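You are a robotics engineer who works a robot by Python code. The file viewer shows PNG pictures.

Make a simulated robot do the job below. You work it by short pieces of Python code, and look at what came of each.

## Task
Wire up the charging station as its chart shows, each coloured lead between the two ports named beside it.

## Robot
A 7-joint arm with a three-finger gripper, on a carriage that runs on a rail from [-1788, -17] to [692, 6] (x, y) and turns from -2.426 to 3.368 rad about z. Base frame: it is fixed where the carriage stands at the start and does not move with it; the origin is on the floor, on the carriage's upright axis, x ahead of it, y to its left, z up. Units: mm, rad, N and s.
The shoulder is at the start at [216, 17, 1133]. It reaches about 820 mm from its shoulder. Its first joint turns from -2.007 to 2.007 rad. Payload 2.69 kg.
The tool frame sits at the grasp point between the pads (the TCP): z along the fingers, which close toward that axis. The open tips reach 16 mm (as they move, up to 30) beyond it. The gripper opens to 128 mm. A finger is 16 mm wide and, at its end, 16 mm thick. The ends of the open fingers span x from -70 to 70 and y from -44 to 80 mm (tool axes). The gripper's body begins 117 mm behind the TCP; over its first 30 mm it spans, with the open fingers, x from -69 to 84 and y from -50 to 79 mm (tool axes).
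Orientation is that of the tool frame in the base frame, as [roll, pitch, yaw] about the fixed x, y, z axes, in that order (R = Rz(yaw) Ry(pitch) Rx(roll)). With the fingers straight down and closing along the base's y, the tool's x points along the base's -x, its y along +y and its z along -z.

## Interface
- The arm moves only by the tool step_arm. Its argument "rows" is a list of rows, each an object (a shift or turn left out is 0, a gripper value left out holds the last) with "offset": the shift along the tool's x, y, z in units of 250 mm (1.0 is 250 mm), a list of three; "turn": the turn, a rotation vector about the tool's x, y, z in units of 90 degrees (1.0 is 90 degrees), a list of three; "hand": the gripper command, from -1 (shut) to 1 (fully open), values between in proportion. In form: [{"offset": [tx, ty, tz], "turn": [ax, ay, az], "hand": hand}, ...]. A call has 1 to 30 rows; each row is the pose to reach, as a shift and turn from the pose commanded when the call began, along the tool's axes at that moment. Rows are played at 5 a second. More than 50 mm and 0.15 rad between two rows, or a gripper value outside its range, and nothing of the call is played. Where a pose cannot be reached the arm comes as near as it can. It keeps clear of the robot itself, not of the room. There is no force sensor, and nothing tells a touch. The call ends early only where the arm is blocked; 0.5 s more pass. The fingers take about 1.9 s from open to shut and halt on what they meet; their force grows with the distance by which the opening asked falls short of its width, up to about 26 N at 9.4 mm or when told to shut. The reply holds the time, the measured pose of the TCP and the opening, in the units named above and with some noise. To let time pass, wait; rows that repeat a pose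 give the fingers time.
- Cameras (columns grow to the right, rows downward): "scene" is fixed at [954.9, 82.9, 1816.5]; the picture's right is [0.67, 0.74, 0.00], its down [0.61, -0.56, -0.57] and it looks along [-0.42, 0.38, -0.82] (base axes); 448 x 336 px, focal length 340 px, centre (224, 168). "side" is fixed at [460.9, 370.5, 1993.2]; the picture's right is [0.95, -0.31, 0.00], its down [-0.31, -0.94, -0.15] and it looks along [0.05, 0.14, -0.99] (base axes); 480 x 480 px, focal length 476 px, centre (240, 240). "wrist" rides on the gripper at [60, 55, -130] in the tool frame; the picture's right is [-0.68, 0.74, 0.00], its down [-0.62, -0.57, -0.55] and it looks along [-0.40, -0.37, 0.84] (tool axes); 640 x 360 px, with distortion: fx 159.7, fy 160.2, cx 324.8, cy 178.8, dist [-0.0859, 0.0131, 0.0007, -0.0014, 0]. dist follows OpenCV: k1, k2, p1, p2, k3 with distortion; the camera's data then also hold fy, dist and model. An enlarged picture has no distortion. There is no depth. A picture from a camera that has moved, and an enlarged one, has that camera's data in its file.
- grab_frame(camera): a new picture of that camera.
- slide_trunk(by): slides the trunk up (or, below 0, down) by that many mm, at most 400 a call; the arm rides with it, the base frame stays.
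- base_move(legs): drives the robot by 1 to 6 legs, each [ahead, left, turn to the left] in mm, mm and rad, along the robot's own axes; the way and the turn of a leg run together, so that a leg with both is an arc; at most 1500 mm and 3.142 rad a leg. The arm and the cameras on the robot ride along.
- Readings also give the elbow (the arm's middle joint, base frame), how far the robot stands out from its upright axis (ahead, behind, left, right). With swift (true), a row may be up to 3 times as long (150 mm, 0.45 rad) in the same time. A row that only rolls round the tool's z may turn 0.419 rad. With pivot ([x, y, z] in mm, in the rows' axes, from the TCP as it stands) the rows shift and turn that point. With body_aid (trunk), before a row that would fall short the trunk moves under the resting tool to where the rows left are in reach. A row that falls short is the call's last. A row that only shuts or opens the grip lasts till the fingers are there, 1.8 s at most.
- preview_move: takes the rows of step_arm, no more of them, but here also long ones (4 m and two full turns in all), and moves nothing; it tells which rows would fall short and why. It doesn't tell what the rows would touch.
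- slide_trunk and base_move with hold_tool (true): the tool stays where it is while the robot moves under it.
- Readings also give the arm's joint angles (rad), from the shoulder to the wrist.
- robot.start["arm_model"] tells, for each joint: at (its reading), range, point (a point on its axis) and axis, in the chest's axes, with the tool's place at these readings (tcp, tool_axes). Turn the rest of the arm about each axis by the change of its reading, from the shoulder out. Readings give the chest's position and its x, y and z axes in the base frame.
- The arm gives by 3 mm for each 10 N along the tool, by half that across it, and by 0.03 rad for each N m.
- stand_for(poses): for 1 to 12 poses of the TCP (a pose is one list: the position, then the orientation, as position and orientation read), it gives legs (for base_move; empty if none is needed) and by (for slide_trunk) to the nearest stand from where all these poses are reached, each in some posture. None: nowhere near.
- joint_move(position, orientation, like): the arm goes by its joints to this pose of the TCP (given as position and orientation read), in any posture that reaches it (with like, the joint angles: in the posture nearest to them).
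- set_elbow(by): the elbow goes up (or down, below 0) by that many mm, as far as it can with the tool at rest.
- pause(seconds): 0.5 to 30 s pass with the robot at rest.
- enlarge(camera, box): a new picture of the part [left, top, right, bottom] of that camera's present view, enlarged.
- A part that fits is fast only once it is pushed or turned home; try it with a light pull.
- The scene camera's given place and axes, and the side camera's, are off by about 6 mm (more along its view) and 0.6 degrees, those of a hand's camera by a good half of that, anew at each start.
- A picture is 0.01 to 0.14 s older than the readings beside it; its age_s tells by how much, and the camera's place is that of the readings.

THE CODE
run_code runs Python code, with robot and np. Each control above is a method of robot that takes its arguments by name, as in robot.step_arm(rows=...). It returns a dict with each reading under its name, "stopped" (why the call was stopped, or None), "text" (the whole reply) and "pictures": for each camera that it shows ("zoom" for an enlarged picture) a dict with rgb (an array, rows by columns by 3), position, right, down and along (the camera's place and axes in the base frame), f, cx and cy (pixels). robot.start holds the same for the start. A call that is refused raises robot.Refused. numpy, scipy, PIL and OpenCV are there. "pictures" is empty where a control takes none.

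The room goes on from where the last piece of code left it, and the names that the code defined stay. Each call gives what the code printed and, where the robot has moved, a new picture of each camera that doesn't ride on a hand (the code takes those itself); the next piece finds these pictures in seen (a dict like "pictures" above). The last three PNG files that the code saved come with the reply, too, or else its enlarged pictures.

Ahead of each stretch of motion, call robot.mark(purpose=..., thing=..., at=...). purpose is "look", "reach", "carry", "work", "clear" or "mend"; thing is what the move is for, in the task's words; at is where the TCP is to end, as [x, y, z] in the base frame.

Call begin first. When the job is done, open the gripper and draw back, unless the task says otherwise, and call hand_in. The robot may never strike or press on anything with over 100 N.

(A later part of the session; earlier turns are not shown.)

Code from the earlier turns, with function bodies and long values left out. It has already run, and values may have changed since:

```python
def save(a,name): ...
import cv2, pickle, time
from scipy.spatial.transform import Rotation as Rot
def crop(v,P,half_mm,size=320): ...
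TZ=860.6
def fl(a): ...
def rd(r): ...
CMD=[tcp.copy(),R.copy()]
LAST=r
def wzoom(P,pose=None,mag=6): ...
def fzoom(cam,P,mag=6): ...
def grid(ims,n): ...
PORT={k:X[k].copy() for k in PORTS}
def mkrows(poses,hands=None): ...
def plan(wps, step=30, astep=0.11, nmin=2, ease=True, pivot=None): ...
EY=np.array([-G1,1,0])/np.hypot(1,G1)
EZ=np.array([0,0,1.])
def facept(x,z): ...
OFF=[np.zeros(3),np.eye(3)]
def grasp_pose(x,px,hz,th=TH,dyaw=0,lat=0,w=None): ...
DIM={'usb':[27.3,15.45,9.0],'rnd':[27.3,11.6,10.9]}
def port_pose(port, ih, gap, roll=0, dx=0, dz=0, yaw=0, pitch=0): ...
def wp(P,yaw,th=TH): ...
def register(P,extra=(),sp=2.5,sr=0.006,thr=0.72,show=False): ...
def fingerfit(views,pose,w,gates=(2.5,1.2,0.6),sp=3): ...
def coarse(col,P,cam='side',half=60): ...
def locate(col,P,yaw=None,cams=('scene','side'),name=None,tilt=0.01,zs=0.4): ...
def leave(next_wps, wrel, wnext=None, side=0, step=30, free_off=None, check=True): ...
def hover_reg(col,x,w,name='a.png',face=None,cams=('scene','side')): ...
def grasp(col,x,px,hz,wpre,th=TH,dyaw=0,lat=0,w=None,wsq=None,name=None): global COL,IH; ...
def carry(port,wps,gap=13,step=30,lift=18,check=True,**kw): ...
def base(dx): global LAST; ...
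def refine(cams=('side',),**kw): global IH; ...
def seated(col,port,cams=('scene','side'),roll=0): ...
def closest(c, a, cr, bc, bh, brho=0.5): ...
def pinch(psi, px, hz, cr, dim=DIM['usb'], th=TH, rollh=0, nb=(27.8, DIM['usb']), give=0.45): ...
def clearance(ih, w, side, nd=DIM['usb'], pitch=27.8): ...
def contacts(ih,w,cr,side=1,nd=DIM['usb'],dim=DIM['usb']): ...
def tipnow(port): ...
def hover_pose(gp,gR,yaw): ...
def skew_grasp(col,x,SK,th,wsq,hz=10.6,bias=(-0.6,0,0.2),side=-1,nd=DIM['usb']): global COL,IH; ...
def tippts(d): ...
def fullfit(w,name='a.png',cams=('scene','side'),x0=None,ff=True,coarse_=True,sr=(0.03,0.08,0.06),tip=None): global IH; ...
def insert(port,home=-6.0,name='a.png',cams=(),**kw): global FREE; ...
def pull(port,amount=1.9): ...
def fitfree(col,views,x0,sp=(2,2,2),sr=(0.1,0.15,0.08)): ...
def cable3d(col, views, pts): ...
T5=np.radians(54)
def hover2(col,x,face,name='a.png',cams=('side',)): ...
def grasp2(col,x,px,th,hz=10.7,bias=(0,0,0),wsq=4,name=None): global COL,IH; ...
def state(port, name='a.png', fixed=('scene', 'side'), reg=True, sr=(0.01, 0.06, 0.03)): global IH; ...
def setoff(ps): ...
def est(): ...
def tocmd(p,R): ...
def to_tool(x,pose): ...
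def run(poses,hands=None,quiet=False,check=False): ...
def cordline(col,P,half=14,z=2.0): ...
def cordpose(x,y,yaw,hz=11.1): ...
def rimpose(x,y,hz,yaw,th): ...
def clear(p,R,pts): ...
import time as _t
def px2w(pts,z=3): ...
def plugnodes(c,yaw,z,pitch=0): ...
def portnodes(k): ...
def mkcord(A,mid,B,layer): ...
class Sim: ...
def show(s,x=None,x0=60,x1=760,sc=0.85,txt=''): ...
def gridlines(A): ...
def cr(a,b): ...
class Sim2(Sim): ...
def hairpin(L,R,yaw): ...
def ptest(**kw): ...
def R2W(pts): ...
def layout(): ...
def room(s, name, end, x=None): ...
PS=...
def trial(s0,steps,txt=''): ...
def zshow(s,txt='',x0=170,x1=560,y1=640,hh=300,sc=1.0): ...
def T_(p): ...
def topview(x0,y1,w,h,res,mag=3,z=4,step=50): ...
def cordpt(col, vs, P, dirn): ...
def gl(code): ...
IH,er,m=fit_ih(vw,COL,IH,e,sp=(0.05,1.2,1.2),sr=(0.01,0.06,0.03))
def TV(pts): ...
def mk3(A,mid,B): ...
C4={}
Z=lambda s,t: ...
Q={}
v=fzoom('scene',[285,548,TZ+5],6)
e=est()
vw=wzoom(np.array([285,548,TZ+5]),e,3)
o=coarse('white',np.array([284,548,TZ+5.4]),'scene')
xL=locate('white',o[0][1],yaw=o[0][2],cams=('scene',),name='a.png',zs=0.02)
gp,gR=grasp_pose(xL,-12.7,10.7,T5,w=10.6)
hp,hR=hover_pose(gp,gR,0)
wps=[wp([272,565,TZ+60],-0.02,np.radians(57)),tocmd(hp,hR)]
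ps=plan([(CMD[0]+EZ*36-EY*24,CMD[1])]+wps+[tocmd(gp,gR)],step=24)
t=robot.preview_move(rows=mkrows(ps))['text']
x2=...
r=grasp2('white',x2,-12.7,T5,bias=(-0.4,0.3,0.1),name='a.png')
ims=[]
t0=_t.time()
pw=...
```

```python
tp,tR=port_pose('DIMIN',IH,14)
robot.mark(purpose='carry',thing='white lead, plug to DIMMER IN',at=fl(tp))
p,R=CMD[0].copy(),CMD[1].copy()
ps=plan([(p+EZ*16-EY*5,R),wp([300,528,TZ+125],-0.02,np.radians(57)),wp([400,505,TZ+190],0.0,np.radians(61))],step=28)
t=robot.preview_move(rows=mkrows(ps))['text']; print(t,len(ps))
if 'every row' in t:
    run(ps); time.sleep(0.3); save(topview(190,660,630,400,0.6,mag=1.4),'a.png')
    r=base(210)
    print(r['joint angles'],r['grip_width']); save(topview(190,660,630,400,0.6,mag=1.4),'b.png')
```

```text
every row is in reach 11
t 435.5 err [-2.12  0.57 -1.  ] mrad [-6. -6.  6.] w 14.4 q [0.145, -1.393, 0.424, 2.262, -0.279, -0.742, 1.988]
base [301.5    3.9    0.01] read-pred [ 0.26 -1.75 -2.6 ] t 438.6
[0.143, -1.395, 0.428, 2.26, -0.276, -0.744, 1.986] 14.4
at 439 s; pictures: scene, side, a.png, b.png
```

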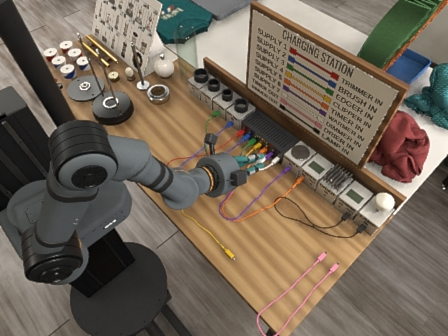

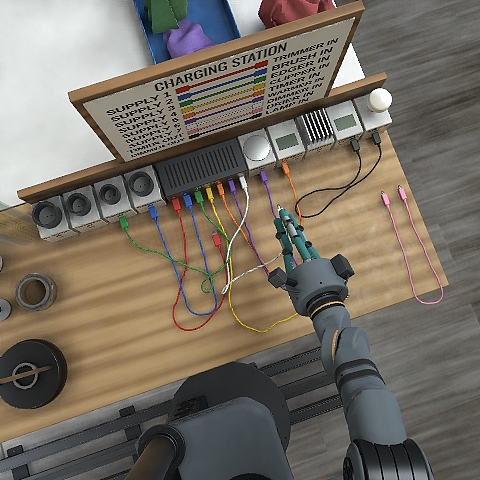

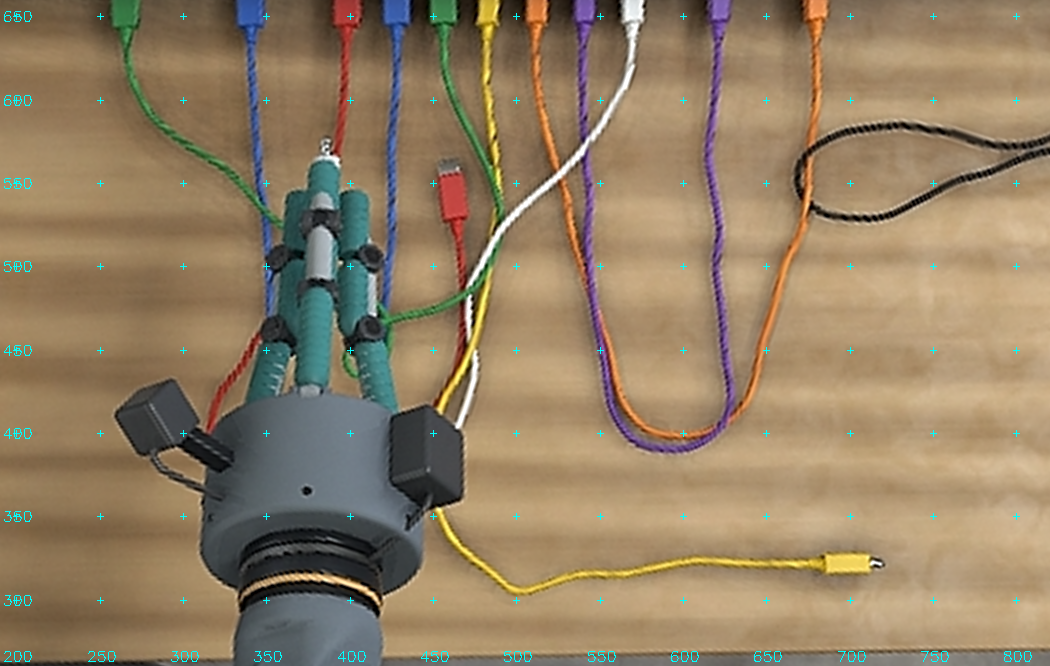

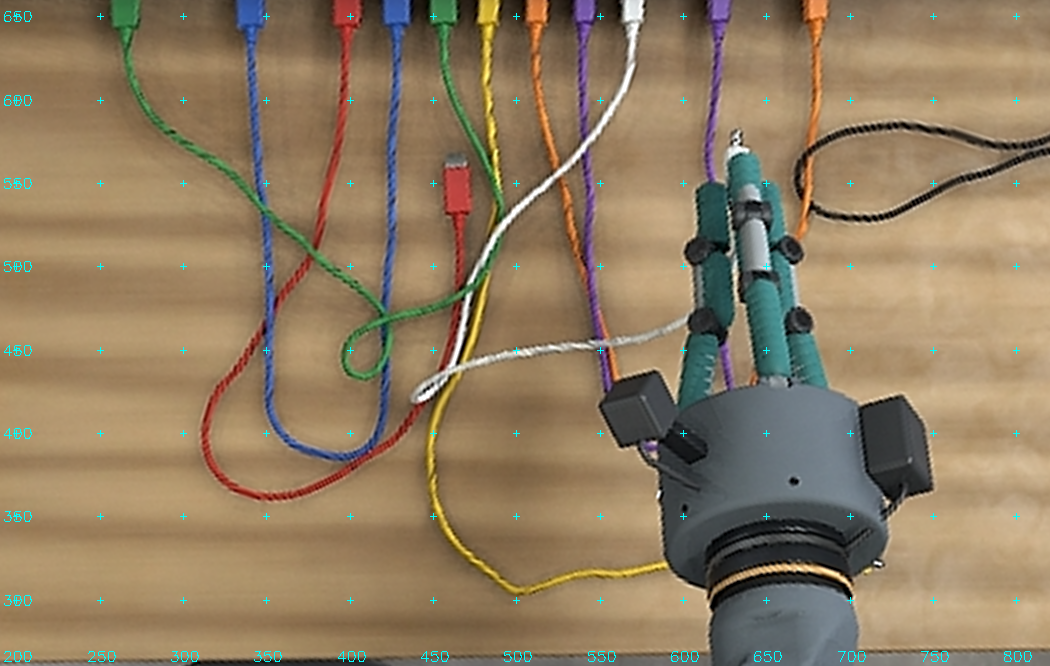

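```python
p,R=rd(LAST); print('reading-CMD',p-CMD[0],Rot.from_matrix(R@CMD[1].T).as_rotvec(),LAST['robot x, y, heading'])
OFF[0]=p-CMD[0]+np.array([0,-1,1.0]); OFF[1]=np.eye(3)
try:
    register(PORT['WARMER'],sp=4,sr=0.012)
except Exception as ex: print('reg',repr(ex))
e=est(); fv=[fzoom(c,e[0]+e[1]@[0,0,20]) for c in ('scene','side')]
y,m=fingerfit(fv,e,LAST['grip_width'],sp=2); print('fingers',y,m,OFF[0]+y)
save(grid([crop(v,e[0]+e[1]@[0,0,25],40,360)['rgb'] for v in fv],2),'a.png')
```

```text
reading-CMD [ 0.13 -0.87 -1.3 ] [-0.01 -0.01  0.01] [301.5, 3.9, 0.011]
reg 16 of 16 shift [-0.18 -0.8  -1.7 ] OFF [-0.05 -2.67 -2.  ] [-4. -5.  6.] med 0.07 sd [1.34 1.28 1.38]
fingers [-0.42 -0.42 -0.33] [98, 188] [-0.47 -3.1  -2.33]
at 441 s; pictures: a.png
```

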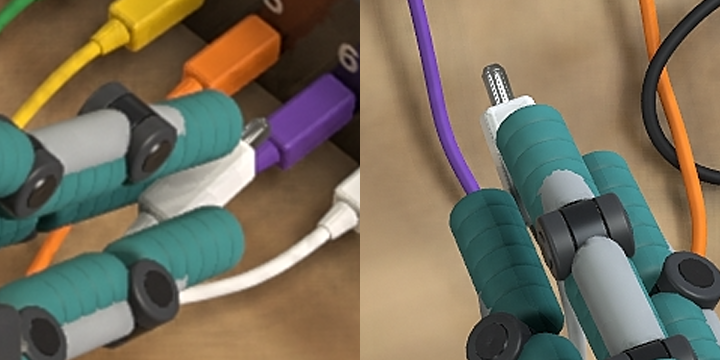

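```python
OFF[0]=np.array([-0.8,-1.5,-1.5]); OFF[1]=Rot.from_rotvec([-0.002,-0.004,0.005]).as_matrix()
r=carry('DIMIN',[wp([720,525,TZ+165],0.0,np.radians(59)),wp([806,598,TZ+75],0.01,np.radians(56))],gap=14,step=28,lift=0)
if r:
    d=state('DIMIN'); save(topview(230,660,630,400,0.6,mag=1.4),'b.png')
    xx=fullfit(LAST['grip_width'],ff=False,coarse_=False,name='c.png'); tipnow('DIMIN')
```

```text
t 446.8 err [ 0.77 -0.5  -1.27] mrad [-5. -8.  5.] w 14.4 q [-0.291, -0.534, 1.189, 1.248, -1.229, -0.681, 2.635]
reg 13 of 13 shift [-0.75 -0.22  0.51] OFF [-1.55 -1.72 -0.99] [-4. -7.  7.] med 0.07 sd [0.24 0.23 0.31]
inhand rel PIN [ 0.   13.44 -2.67] ypr [0.62 7.01 0.08] fit 0.06 [35]
tip-port: side -0.76 up 0.59; body gap 14.26; ypr [ 0.07  0.04 -0.09]
inhand rel PIN [-0.06 13.26 -2.67] ypr [0.98 7.37 1.05] fit 0.07 [36, 3, 14, 0, 20, 17] world [819.26 643.18 886.64] [1.1  0.39 0.92]
tip: side -0.97 up 0.76 gap 14.43
at 450 s; pictures: scene, side, a.png, b.png, c.png
```

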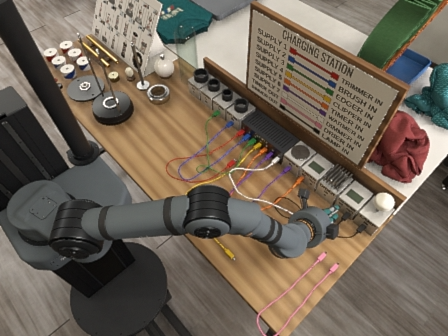

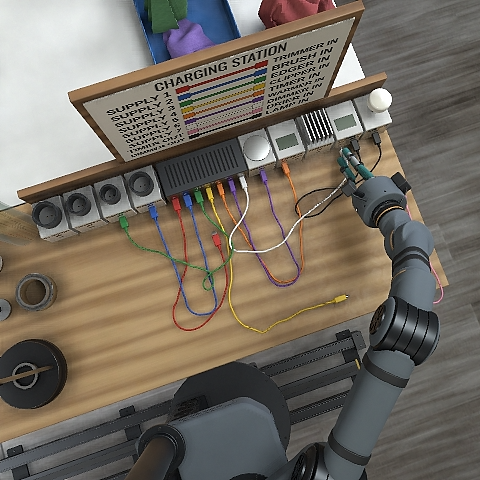

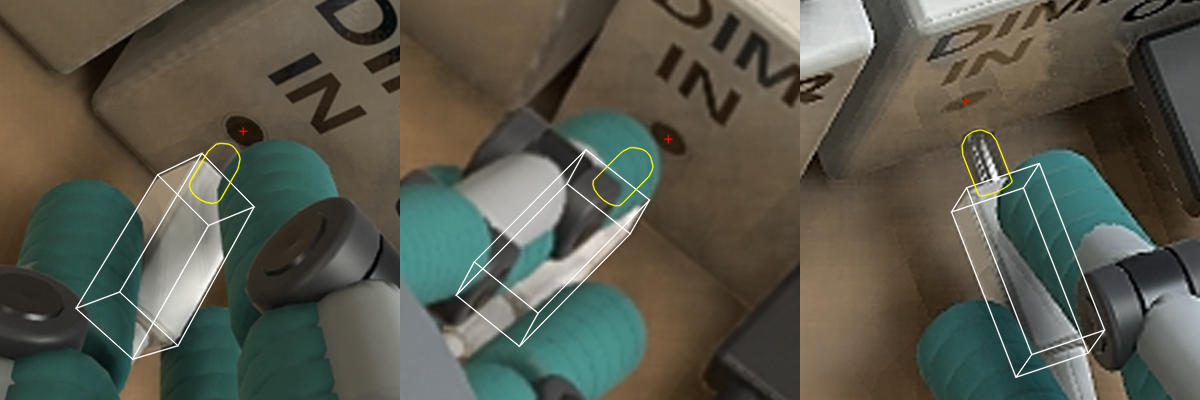

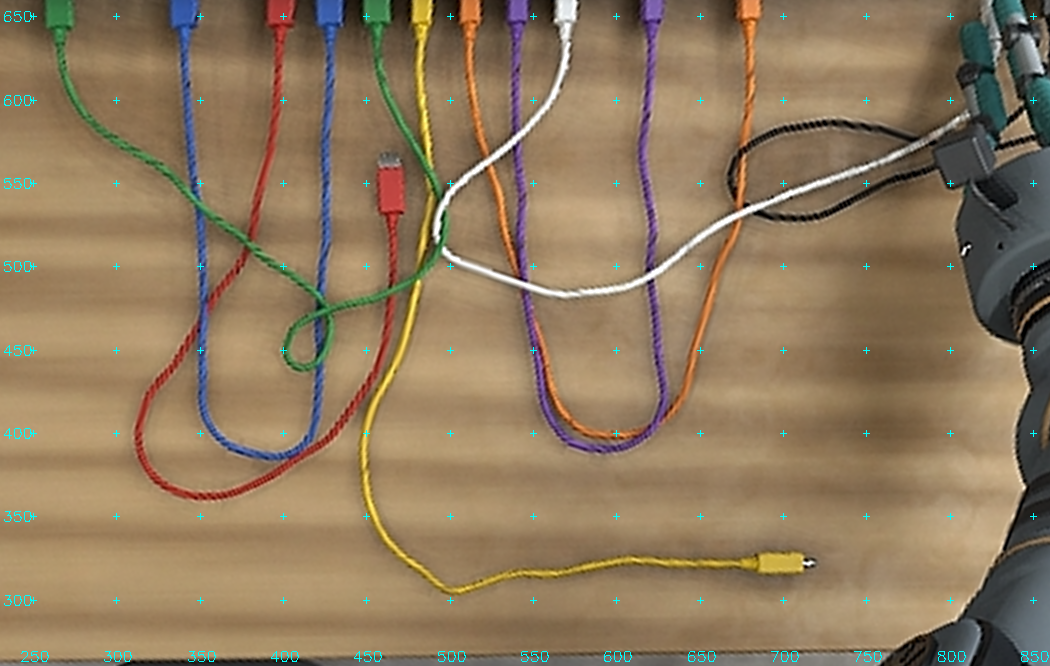

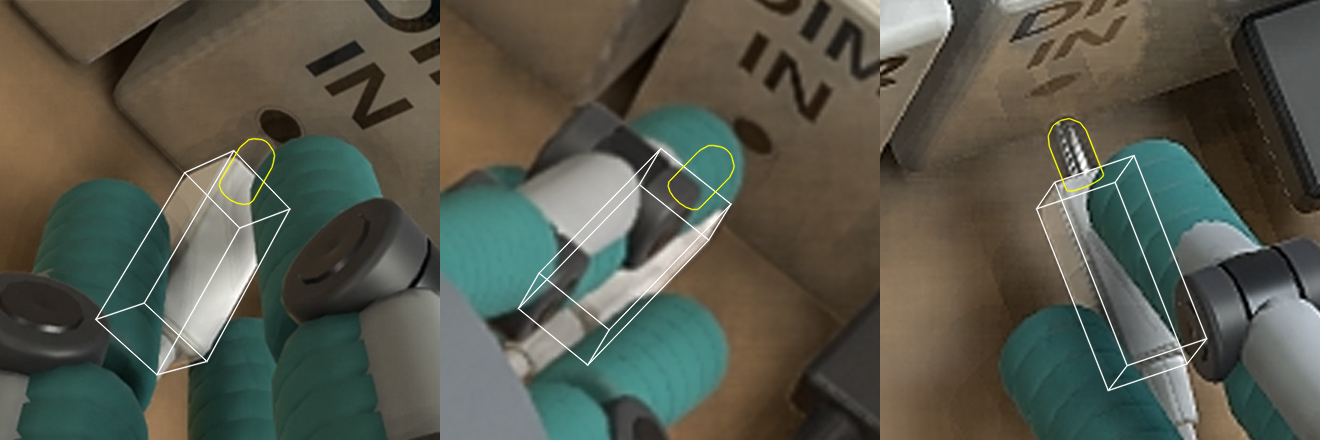

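```python
g=insert('DIMIN',dx=0.1,dz=-0.1)
print('gap',g)
if g is not False and g<0.9:
    pull('DIMIN'); state('DIMIN',name='b.png',reg=False,sr=(0.02,0.1,0.05))
```

```text
t 451.2 err [ 2.8  -4.01 -0.43] mrad [-12.  -5.   3.] w 14.4 q [-0.328, -0.511, 1.192, 1.223, -1.265, -0.646, 2.662]
reg 12 of 12 shift [ 0.1  -3.34  0.33] OFF [-1.44 -5.06 -0.66] [-7. -5.  6.] med 0.07 sd [0.22 0.25 0.32]
inhand rel PIN [-0.   13.35 -2.8 ] ypr [0.74 7.   1.14] fit 0.03 [38]
tip-port: side 0.34 up -0.21; body gap 6.34; ypr [-0.34 -0.55  0.21]
t 453.3 err [ 0.7  -6.2   0.37] mrad [-19.  -6.   6.] w 14.4 q [-0.363, -0.473, 1.201, 1.19, -1.318, -0.642, 2.714]
reg 9 of 9 shift [0.16 0.44 0.23] OFF [-1.25 -7.32 -0.43] [-11.  -4.   8.] med 0.09 sd [0.2  0.27 0.33]
inhand rel PIN [-0.   13.4  -2.88] ypr [0.57 6.8  1.25] fit 0.02 [36]
tip-port: side 0.46 up -0.34; body gap -0.34; ypr [-0.4  -0.98  0.35]
gap -0.33530163397188595
t 455.8 err [ 0.41  1.09 -0.13] mrad [-7. -7.  4.] w 14.4 q [-0.34, -0.501, 1.199, 1.208, -1.265, -0.644, 2.665]
reg 9 of 9 shift [-0.15 -0.19 -0.17] OFF [-1.49 -0.   -0.61] [-10.  -5.   6.] med 0.05 sd [0.2  0.27 0.33]
hand came back 0.18 mm under the pull
inhand rel PIN [-0.   13.4  -2.85] ypr [0.53 6.76 1.34] fit 0.03 [36]
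tip-port: side 0.44 up -0.47; body gap -0.17; ypr [-0.54 -0.97  0.37]
at 457 s; pictures: scene, side, a.png, b.png
```

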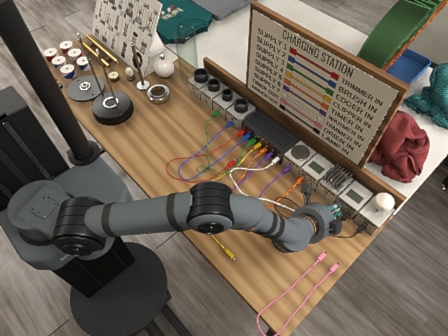

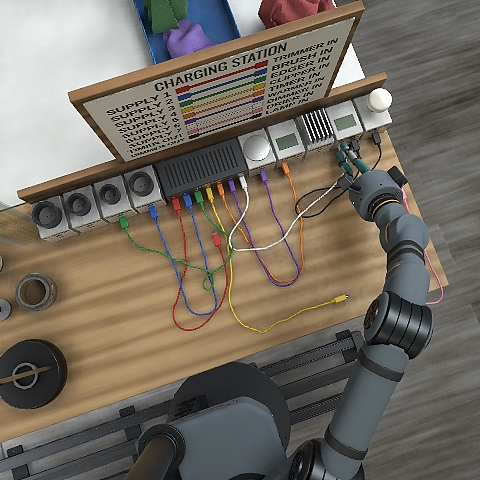

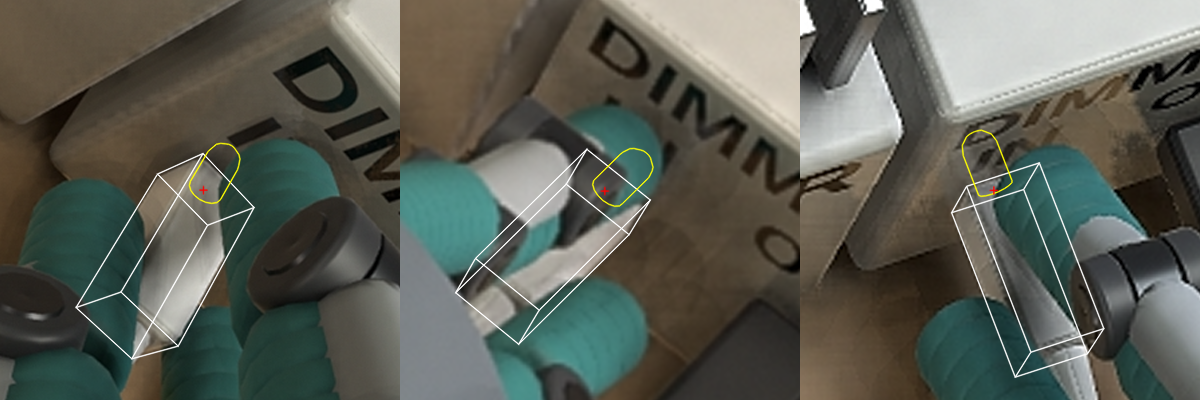

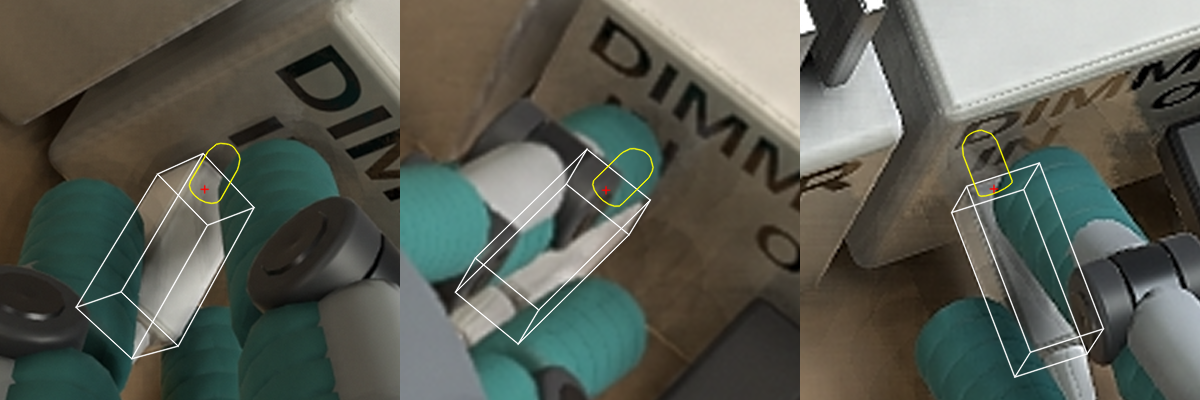

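```python
xK=locate('pink',np.array([882.7,512.2,866]),yaw=-0.01,cams=('scene',),name='a.png',zs=0.02)
C5={'pink':hairpin((882.7,512.2),(926.5,512),-0.01),'yellow':C4['yellow'].copy()}
ims=[]
for kw in PS:
    s=Sim2(C5,[('yellow',0)],**kw); s.go(0.5,damp=200)
    s.move('pink',0,[[850,530,80,0],[760,580,100,0],[710,615,60,0]],'TIMEROUT'); print(s.plug('pink',1)); ims.append(zshow(s,'',x0=600,x1=980,y1=670,hh=450,sc=0.8))
    s.move('pink',1,[[880,530,80,-.2],[810,580,100,0],[766,615,60,0]],'DRIER'); print(s.plug('yellow',1)); ims.append(zshow(s,'',x0=600,x1=980,y1=670,hh=450,sc=0.8))
save(grid(ims,6),'b.png')
gp,gR=grasp_pose(xK,-12.7,10.7,T5,w=10.6); hp,hR=hover_pose(gp,gR,0); print(gp,hp)
wps=[wp([845,555,TZ+68],0.0,T5),tocmd(hp,hR)]
ps=plan([(CMD[0]+EZ*36-EY*24,CMD[1])]+wps+[tocmd(gp,gR)],step=26)
print(robot.preview_move(rows=mkrows(ps))['text'])
```

```text
pink at [882.71 512.52 866.05] ypr [-0.4  -0.01  0.38] fit 0.07 [84]
(array([926., 513.,   6.]), 3)
(array([705., 324.,   6.]), -81)
(array([931., 512.,   6.]), -21)
(array([705., 324.,   6.]), -84)
(array([930., 517.,   6.]), -1)
(array([705., 324.,   6.]), -81)
[882.52 486.53 890.44] [872.97 471.74 915.21]
every row is in reach
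at 461 s; pictures: scene, side, a.png, b.png
```

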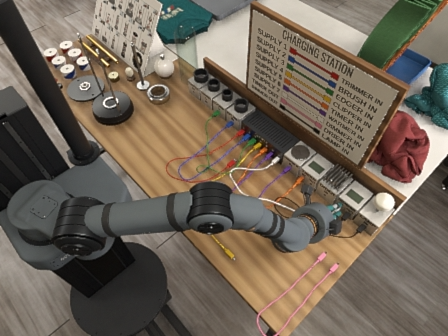

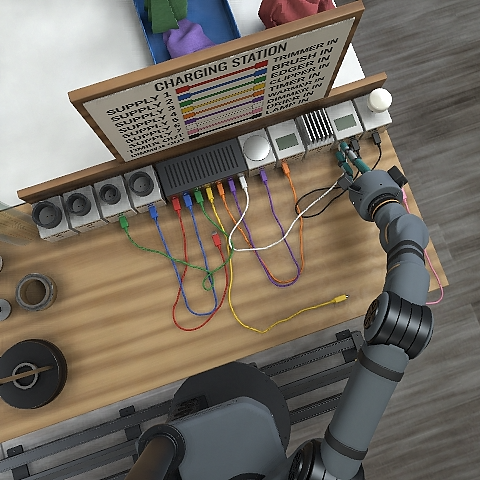

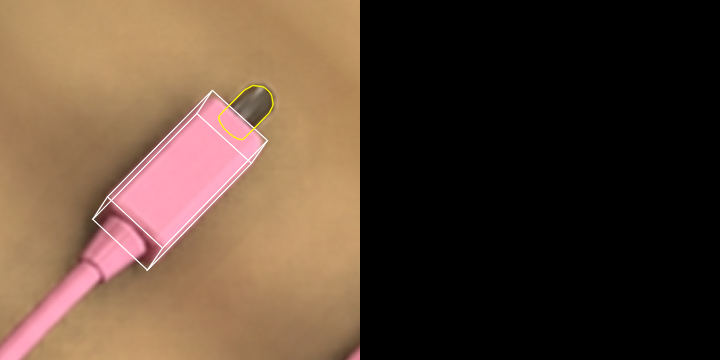

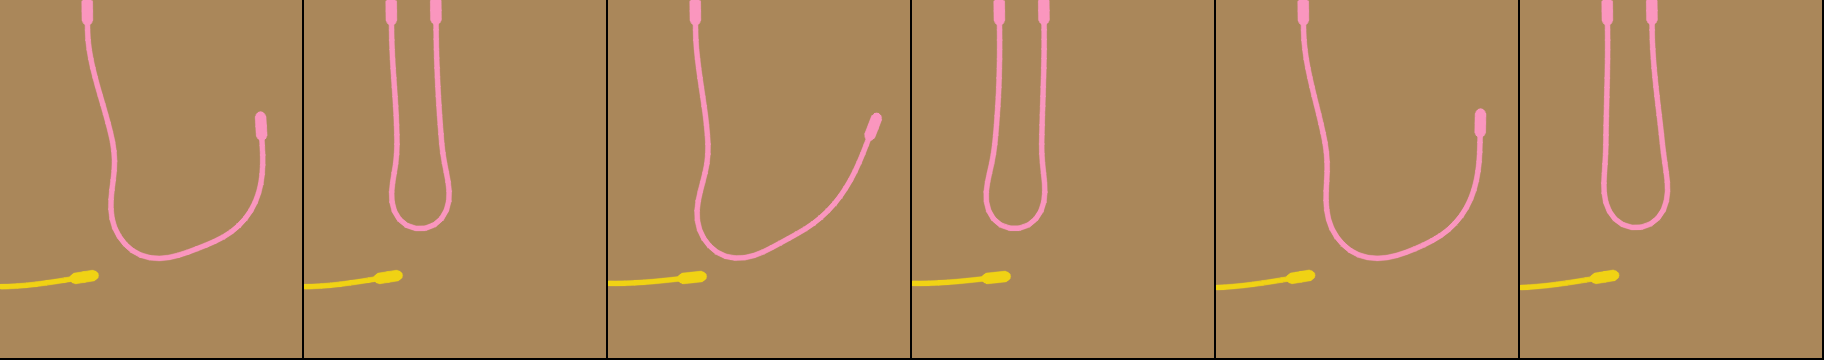

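```python
robot.mark(purpose='reach',thing='pink lead, plug for TIMER OUT',at=fl(gp))
OFF[0]=np.array([-1.2,-1.5,-1.0]); OFF[1]=Rot.from_rotvec([-0.003,-0.005,0.005]).as_matrix()
wps=[wp([845,555,TZ+68],0.0,T5),tocmd(hp,hR)]
r=leave(wps,20,22,step=26); time.sleep(0.3); print('reading-CMD',rd(r)[0]-CMD[0])
x2=hover2('pink',xK,facept(860,886),name='a.png',cams=('scene','side')); print(OFF[0],x2[:3]-xK[:3])
seated('white','DIMIN'); seated('black','DIMOUT'); seated('white','S7');
```

```text
t 464.4 err [ 1.03 -3.74 -0.31] mrad [-4. -5.  6.] w 21.5 q [-0.026, -0.553, 1.066, 1.504, -1.251, -0.859, 2.522]
reading-CMD [ 1.03 -3.74 -0.31]
reg 17 of 17 shift [-0.82 -1.25  1.29] OFF [-2.02 -2.75  0.29] [-3. -6.  7.] med 0.06 sd [0.82 0.34 1.06]
fingers [ 0.   -0.49  0.14] [120, 146]
pink at [882.67 512.05 866.64] ypr [-1.06 -1.77  1.01] fit 0.09 [70, 72, 67]
[-2.02 -3.23  0.43] [-0.03 -0.47  0.59]
DIMIN white front: side 0.02 up 0.10 gap -0.07 ypr [-0.63  0.29 -1.6 ] fit 0.08 [90, 92]
DIMOUT black front: side -0.26 up 0.52 gap 0.99 ypr [0.68 1.14 4.62] fit 0.07 [73, 81]
S7 white front: side 0.06 up -0.16 gap 0.00 ypr [-0.39  2.34  1.79] fit 0.10 [91, 90]
at 464 s; pictures: scene, side, a.png
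```

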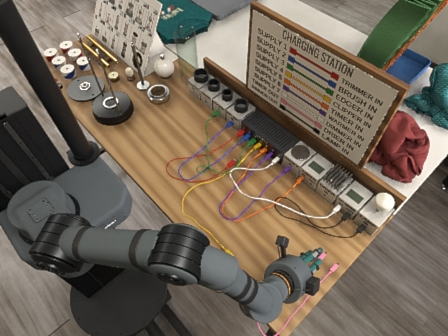

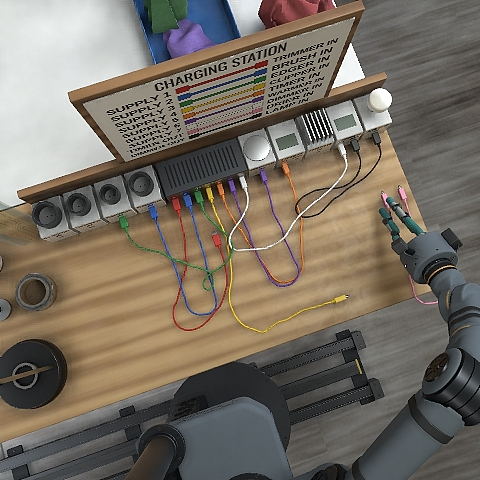

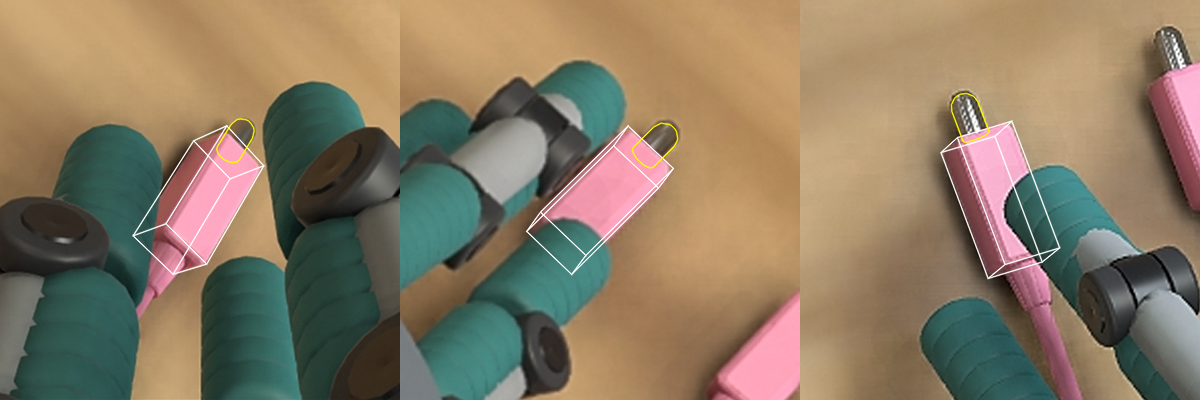

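```python
x2[3]=np.radians(-0.6)
r=grasp2('pink',x2,-12.7,T5,bias=(0,0.3,0),name='b.png')
print(rd(r)[0]-CMD[0],clearance(IH,14.5,-1,nd=DIM['rnd'],pitch=33.8))
ok=13.8<r['grip_width']<15.3 and clearance(IH,14.5,-1,nd=DIM['rnd'],pitch=33.8)[1]>0.8
if ok:
    tp,tR=port_pose('TIMEROUT',IH,14)
    robot.mark(purpose='carry',thing='pink lead, plug to TIMER OUT',at=fl(tp))
    OFF[0]=np.array([0.5,-2.2,-1.0]); OFF[1]=Rot.from_rotvec([-0.003,-0.005,0.006]).as_matrix()
    r=carry('TIMEROUT',[wp([850,522,TZ+75],0.0,T5),wp([765,572,TZ+88],0.02,np.radians(55)),wp([714,612,TZ+58],0.01,np.radians(55))],gap=14,step=28)
    if r:
        d=state('TIMEROUT'); xx=fullfit(LAST['grip_width'],ff=False,coarse_=False,name='c.png'); tipnow('TIMEROUT')
```

```text
t 466.3 err [ 1.38 -1.6   1.57] mrad [-2. -5.  6.] w 14.2 q [-0.079, -0.504, 1.168, 1.382, -1.267, -0.852, 2.552]
inhand rel PIN [-0.01 13.14 -4.17] ypr [-0.15  7.83  0.05] fit 0.05 [47]
[ 1.38 -1.6   1.57] (np.float64(6.82), np.float64(1.96))
t 470.0 err [ 0.81 -3.63 -1.65] mrad [-10.  -7.   7.] w 14.2 q [-0.157, -0.915, 1.049, 1.585, -0.709, -0.623, 2.204]
reg 12 of 12 shift [-1.79 -2.12  0.22] OFF [-1.29 -4.32 -0.78] [-5. -8.  8.] med 0.04 sd [0.24 0.25 0.36]
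inhand rel PIN [-0.   13.33 -4.2 ] ypr [-0.49  7.13  0.17] fit 0.06 [47]
tip-port: side -1.72 up -0.19; body gap 15.97; ypr [-0.21 -0.8  -0.07]
inhand rel PIN [-0.16 13.19 -4.04] ypr [-0.34  6.34  1.31] fit 0.10 [44, 2, 19, 0, 22, 10] world [706.8  640.25 886.35] [ 0.62 -1.6   1.09]
tip: side -1.94 up -0.32 gap 16.09
at 472 s; pictures: scene, side, b.png, a.png, c.png
```

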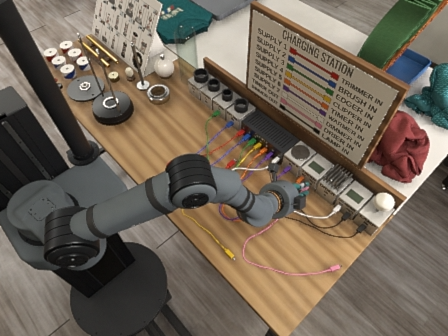

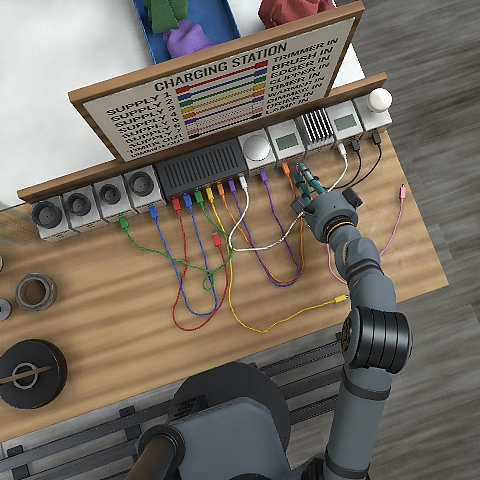

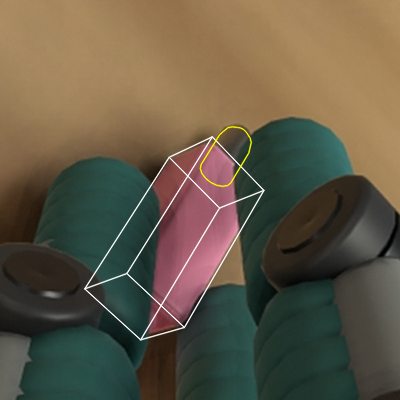

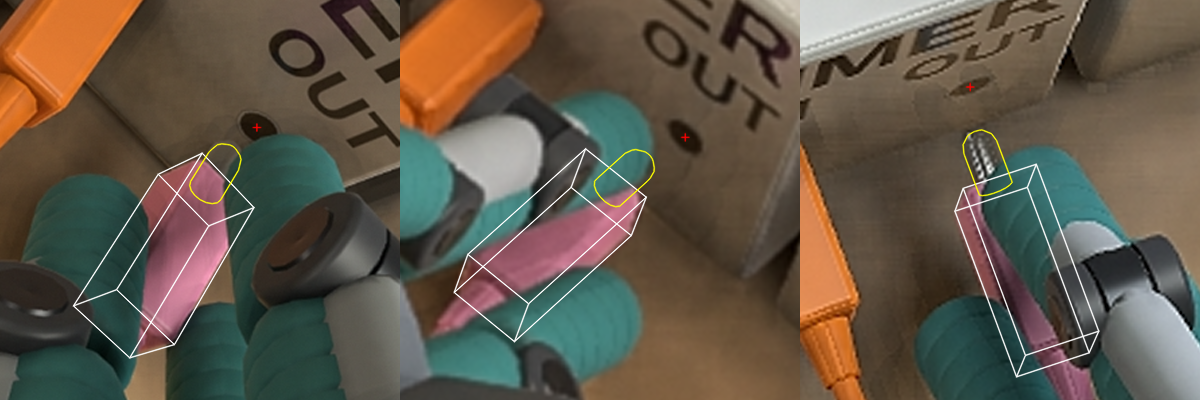

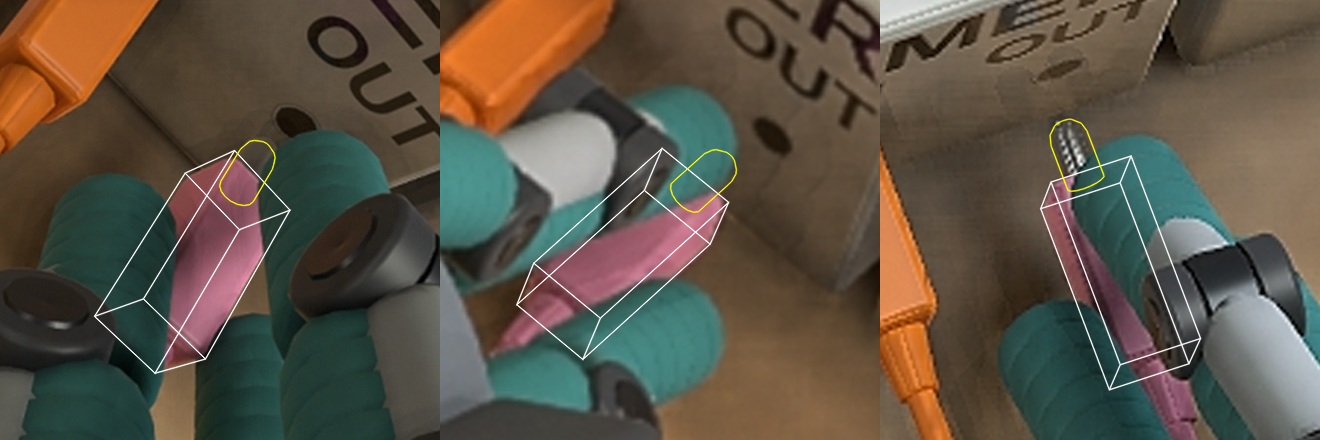

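```python
g=insert('TIMEROUT',dx=0.3,dz=0.0)
print('gap',g)
if g is not False and g<0.9:
    pull('TIMEROUT'); state('TIMEROUT',name='b.png',reg=False,sr=(0.02,0.1,0.05))
```

```text
t 473.6 err [ 1.75 -5.41 -1.14] mrad [-12.  -3.  10.] w 14.2 q [-0.164, -0.913, 1.08, 1.546, -0.675, -0.639, 2.175]
reg 9 of 9 shift [ 0.15 -2.39  0.27] OFF [-1.14 -6.71 -0.51] [-5. -5.  9.] med 0.07 sd [0.21 0.3  0.37]
inhand rel PIN [-0.   13.36 -4.39] ypr [-0.69  5.89  1.38] fit 0.04 [46]
tip-port: side 0.63 up -0.30; body gap 5.28; ypr [-0.34 -0.47  0.2 ]
t 475.7 err [ 0.65 -8.31 -0.14] mrad [-18.  -5.   8.] w 14.2 q [-0.188, -0.89, 1.086, 1.525, -0.7, -0.618, 2.196]
reg 9 of 9 shift [ 0.13 -0.59  0.16] OFF [ -0.97 -10.    -0.35] [-6. -3.  9.] med 0.06 sd [0.19 0.29 0.35]
inhand rel PIN [-0.   13.46 -4.5 ] ypr [-0.51  5.4   1.49] fit 0.05 [46]
tip-port: side 0.63 up -0.51; body gap -0.48; ypr [-0.15 -1.03  0.45]
gap -0.48095594097777195
t 478.8 err [ 0.56 -1.02 -0.54] mrad [-6. -3. 10.] w 14.2 q [-0.171, -0.908, 1.087, 1.534, -0.67, -0.637, 2.173]
reg 9 of 9 shift [ 0.03 -0.49  0.09] OFF [-1.03 -2.9  -0.26] [-6. -4. 10.] med 0.03 sd [0.19 0.29 0.35]
hand came back 0.49 mm under the pull
inhand rel PIN [-0.   13.44 -4.54] ypr [-0.48  5.16  1.67] fit 0.04 [45]
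tip-port: side 0.60 up -0.53; body gap 0.02; ypr [-0.04 -1.26  0.57]
at 480 s; pictures: scene, side, a.png, b.png
```

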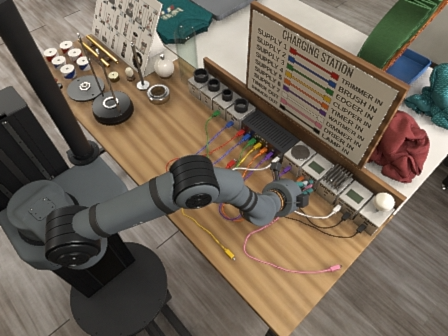

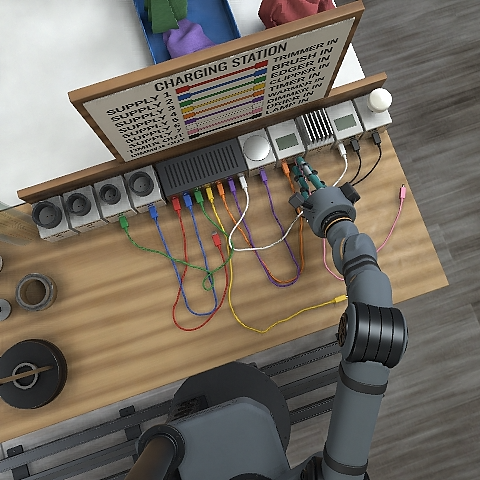

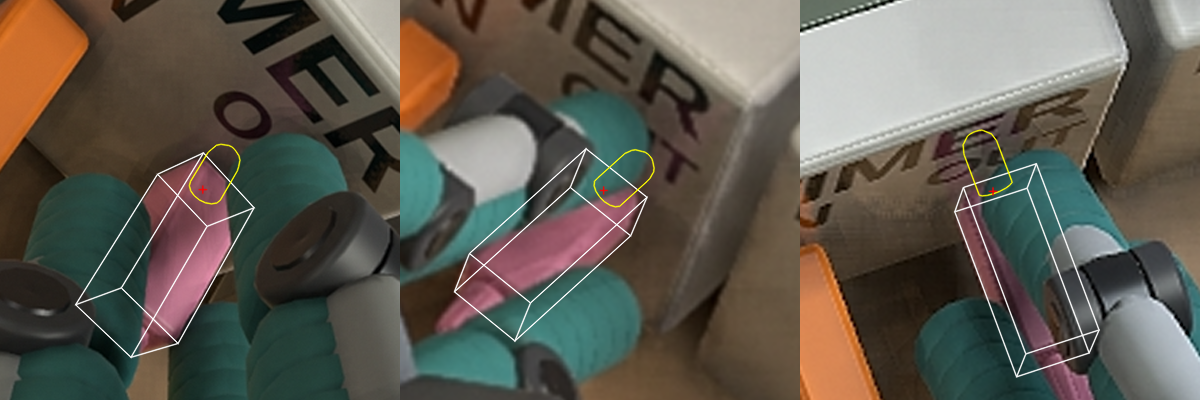

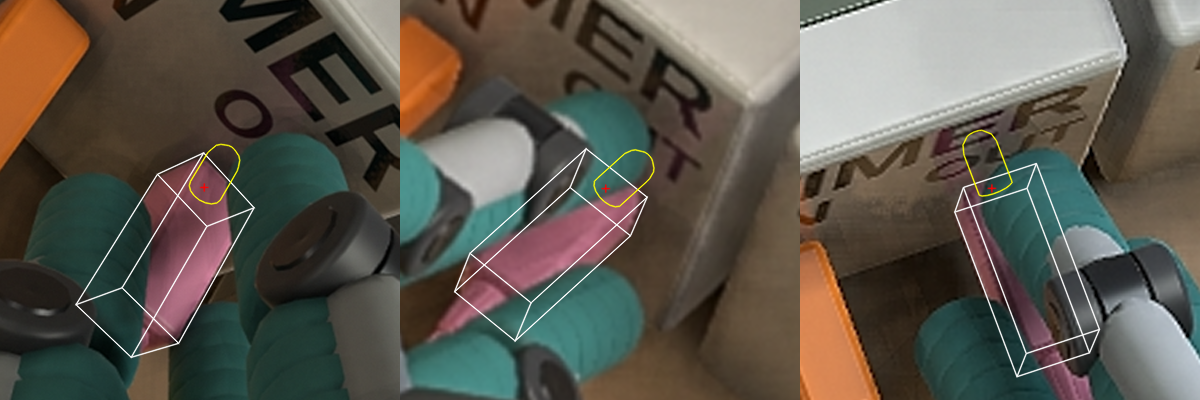

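```python
o=coarse('pink',np.array([929,513,TZ+5.4]),'side'); print(o[:2])
xK=locate('pink',o[0][1],yaw=o[0][2],name='b.png')
gp,gR=grasp_pose(xK,-12.7,10.7,T5,w=10.6); hp,hR=hover_pose(gp,gR,0); print(gp,hp)
OFF[0]=np.array([-2.0,-2.8,0.3]); OFF[1]=Rot.from_rotvec([-0.003,-0.005,0.006]).as_matrix()
wps=[wp([770,575,TZ+75],-0.08,T5),wp([865,515,TZ+58],xK[3]+0.05,T5),tocmd(hp,hR)]
ps=plan([(CMD[0]+EZ*36-EY*24,CMD[1])]+wps+[tocmd(gp,gR)],step=30)
t=robot.preview_move(rows=mkrows(ps))['text']; print(t)
if 'every row' in t and abs(xK[0]-930)<15:
    robot.mark(purpose='reach',thing='pink lead, plug for DRIER IN',at=fl(gp))
    r=leave(wps,20,22,step=30); time.sleep(0.3); print('reading-CMD',rd(r)[0]-CMD[0])
    x2=hover2('pink',xK,facept(890,886),name='a.png',cams=('scene','side')); print(OFF[0],x2[:3]-xK[:3])
    seated('pink','TIMEROUT'); seated('orange','TIMERIN')
```

```text
[(np.float64(0.92494868323398), array([928.13, 513.32]), np.float64(-0.4882777540893348)), (np.float64(52.57199569218803), array([971.25, 481.71]), np.float64(2.899601134858571))]
pink at [928.3  514.14 866.14] ypr [-26.68   0.08   0.56] fit 0.09 [89, 90]
[916.63 490.92 890.44] [901.52 481.89 915.21]
every row is in reach
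t 488.2 err [ 2.48 -1.09 -0.01] mrad [-2. -8.  3.] w 22.0 q [0.091, -0.881, 1.035, 1.618, -0.384, -0.572, 2.012]
reading-CMD [ 2.48 -1.09 -0.01]
reg 8 of 8 shift [1.37 1.9  0.61] OFF [-0.63 -0.9   0.91] [-2. -6.  5.] med 0.06 sd [0.94 0.76 1.1 ]
fingers [-0.6  -0.46  0.44] [103, 120]
pink at [928.2  513.83 866.52] ypr [-27.41  -1.05   3.45] fit 0.07 [65, 67, 46]
[-1.23 -1.36  1.35] [-0.09 -0.32  0.38]
TIMEROUT pink front: side 0.29 up -0.06 gap -0.02 ypr [2.12 0.06 0.09] fit 0.07 [91, 91]
TIMERIN orange front: side 0.12 up -0.38 gap -0.08 ypr [0.43 1.26 0.59] fit 0.08 [89, 91]
at 488 s; pictures: scene, side, b.png, a.png
```

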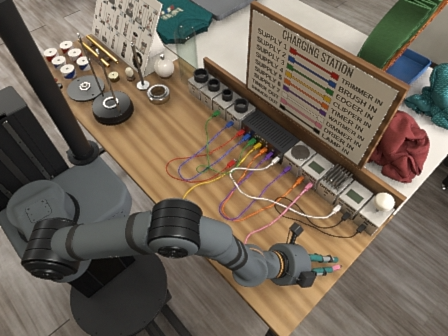

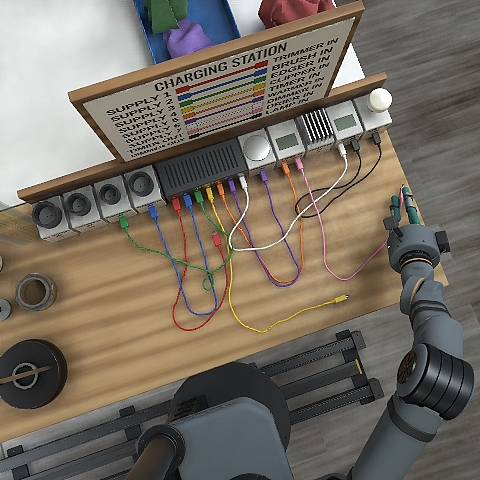

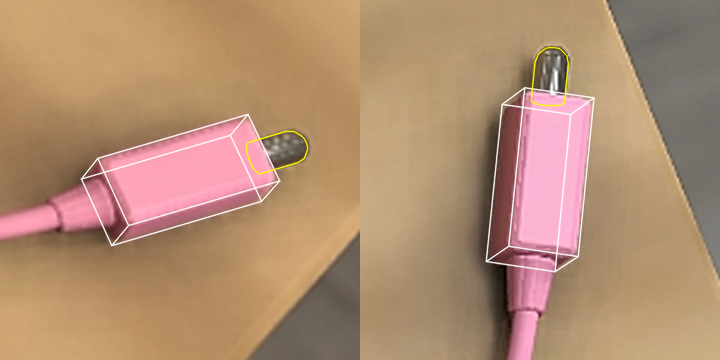

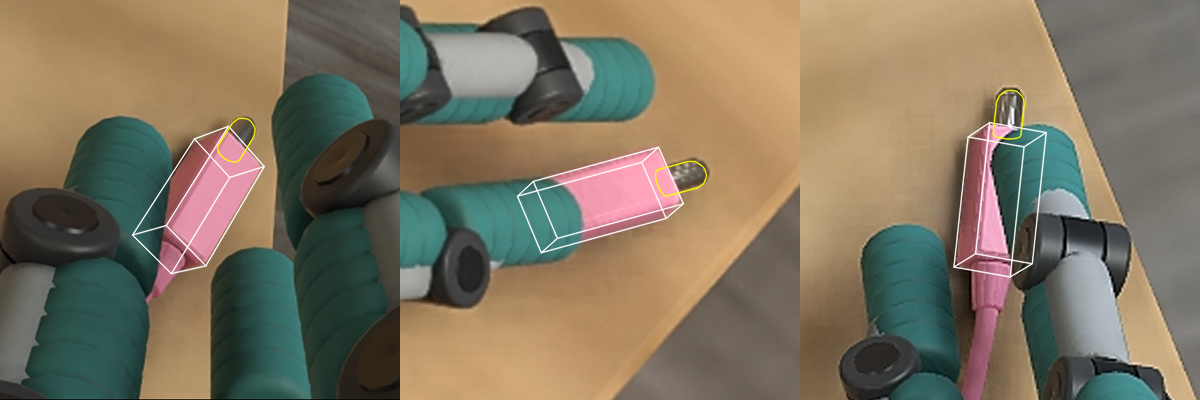

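```python
x2[3]=np.radians(-26.8); x2[2]=TZ+5.45
r=grasp2('pink',x2,-12.7,T5,bias=(0,0,0.8),name='b.png')
print(rd(r)[0]-CMD[0],clearance(IH,14.5,-1,nd=DIM['rnd'],pitch=55))
ok=13.8<r['grip_width']<15.3 and clearance(IH,14.5,-1,nd=DIM['rnd'],pitch=55)[1]>0.8
if ok:
    tp,tR=port_pose('DRIER',IH,14)
    robot.mark(purpose='carry',thing='pink lead, plug to DRIER IN',at=fl(tp))
    OFF[0]=np.array([-1.0,-3.5,-0.7]); OFF[1]=Rot.from_rotvec([-0.004,-0.007,0.007]).as_matrix()
    r=carry('DRIER',[wp([893,522,TZ+72],-0.35,T5),wp([815,572,TZ+86],-0.1,np.radians(55)),wp([769,612,TZ+58],0.01,np.radians(55))],gap=14,step=28)
    if r:
        d=state('DRIER'); xx=fullfit(LAST['grip_width'],ff=False,coarse_=False,name='c.png'); tipnow('DRIER')
```

```text
t 489.8 err [ 2.08 -0.89  1.81] mrad [-8.  0.  7.] w 14.9 q [0.045, -0.813, 1.127, 1.515, -0.449, -0.56, 2.054]
inhand rel PIN [ 0.01 13.36 -1.21] ypr [-1.44  7.55  0.23] fit 0.05 [42]
[ 2.08 -0.89  1.81] (np.float64(28.2), np.float64(2.71))
t 493.5 err [ 1.26 -0.94 -2.  ] mrad [-5. -5.  6.] w 14.6 q [-0.246, -0.675, 1.129, 1.414, -1.033, -0.668, 2.449]
reg 9 of 9 shift [ 0.41  1.09 -0.2 ] OFF [-0.59 -2.41 -0.9 ] [-5. -5.  6.] med 0.04 sd [0.26 0.31 0.38]
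inhand rel PIN [ 0.   13.29 -1.05] ypr [-1.59  7.31  0.34] fit 0.04 [40]
tip-port: side 0.50 up -0.20; body gap 13.00; ypr [-0.23 -0.33  0.19]
inhand rel PIN [ 0.06 13.71 -1.4 ] ypr [-1.51  6.45  1.01] fit 0.10 [39, 1, 20, 0, 27, 15] world [764.86 644.35 885.55] [ 0.53 -1.19  0.87]
tip: side 0.52 up -0.95 gap 12.64
at 496 s; pictures: scene, side, b.png, a.png, c.png
```

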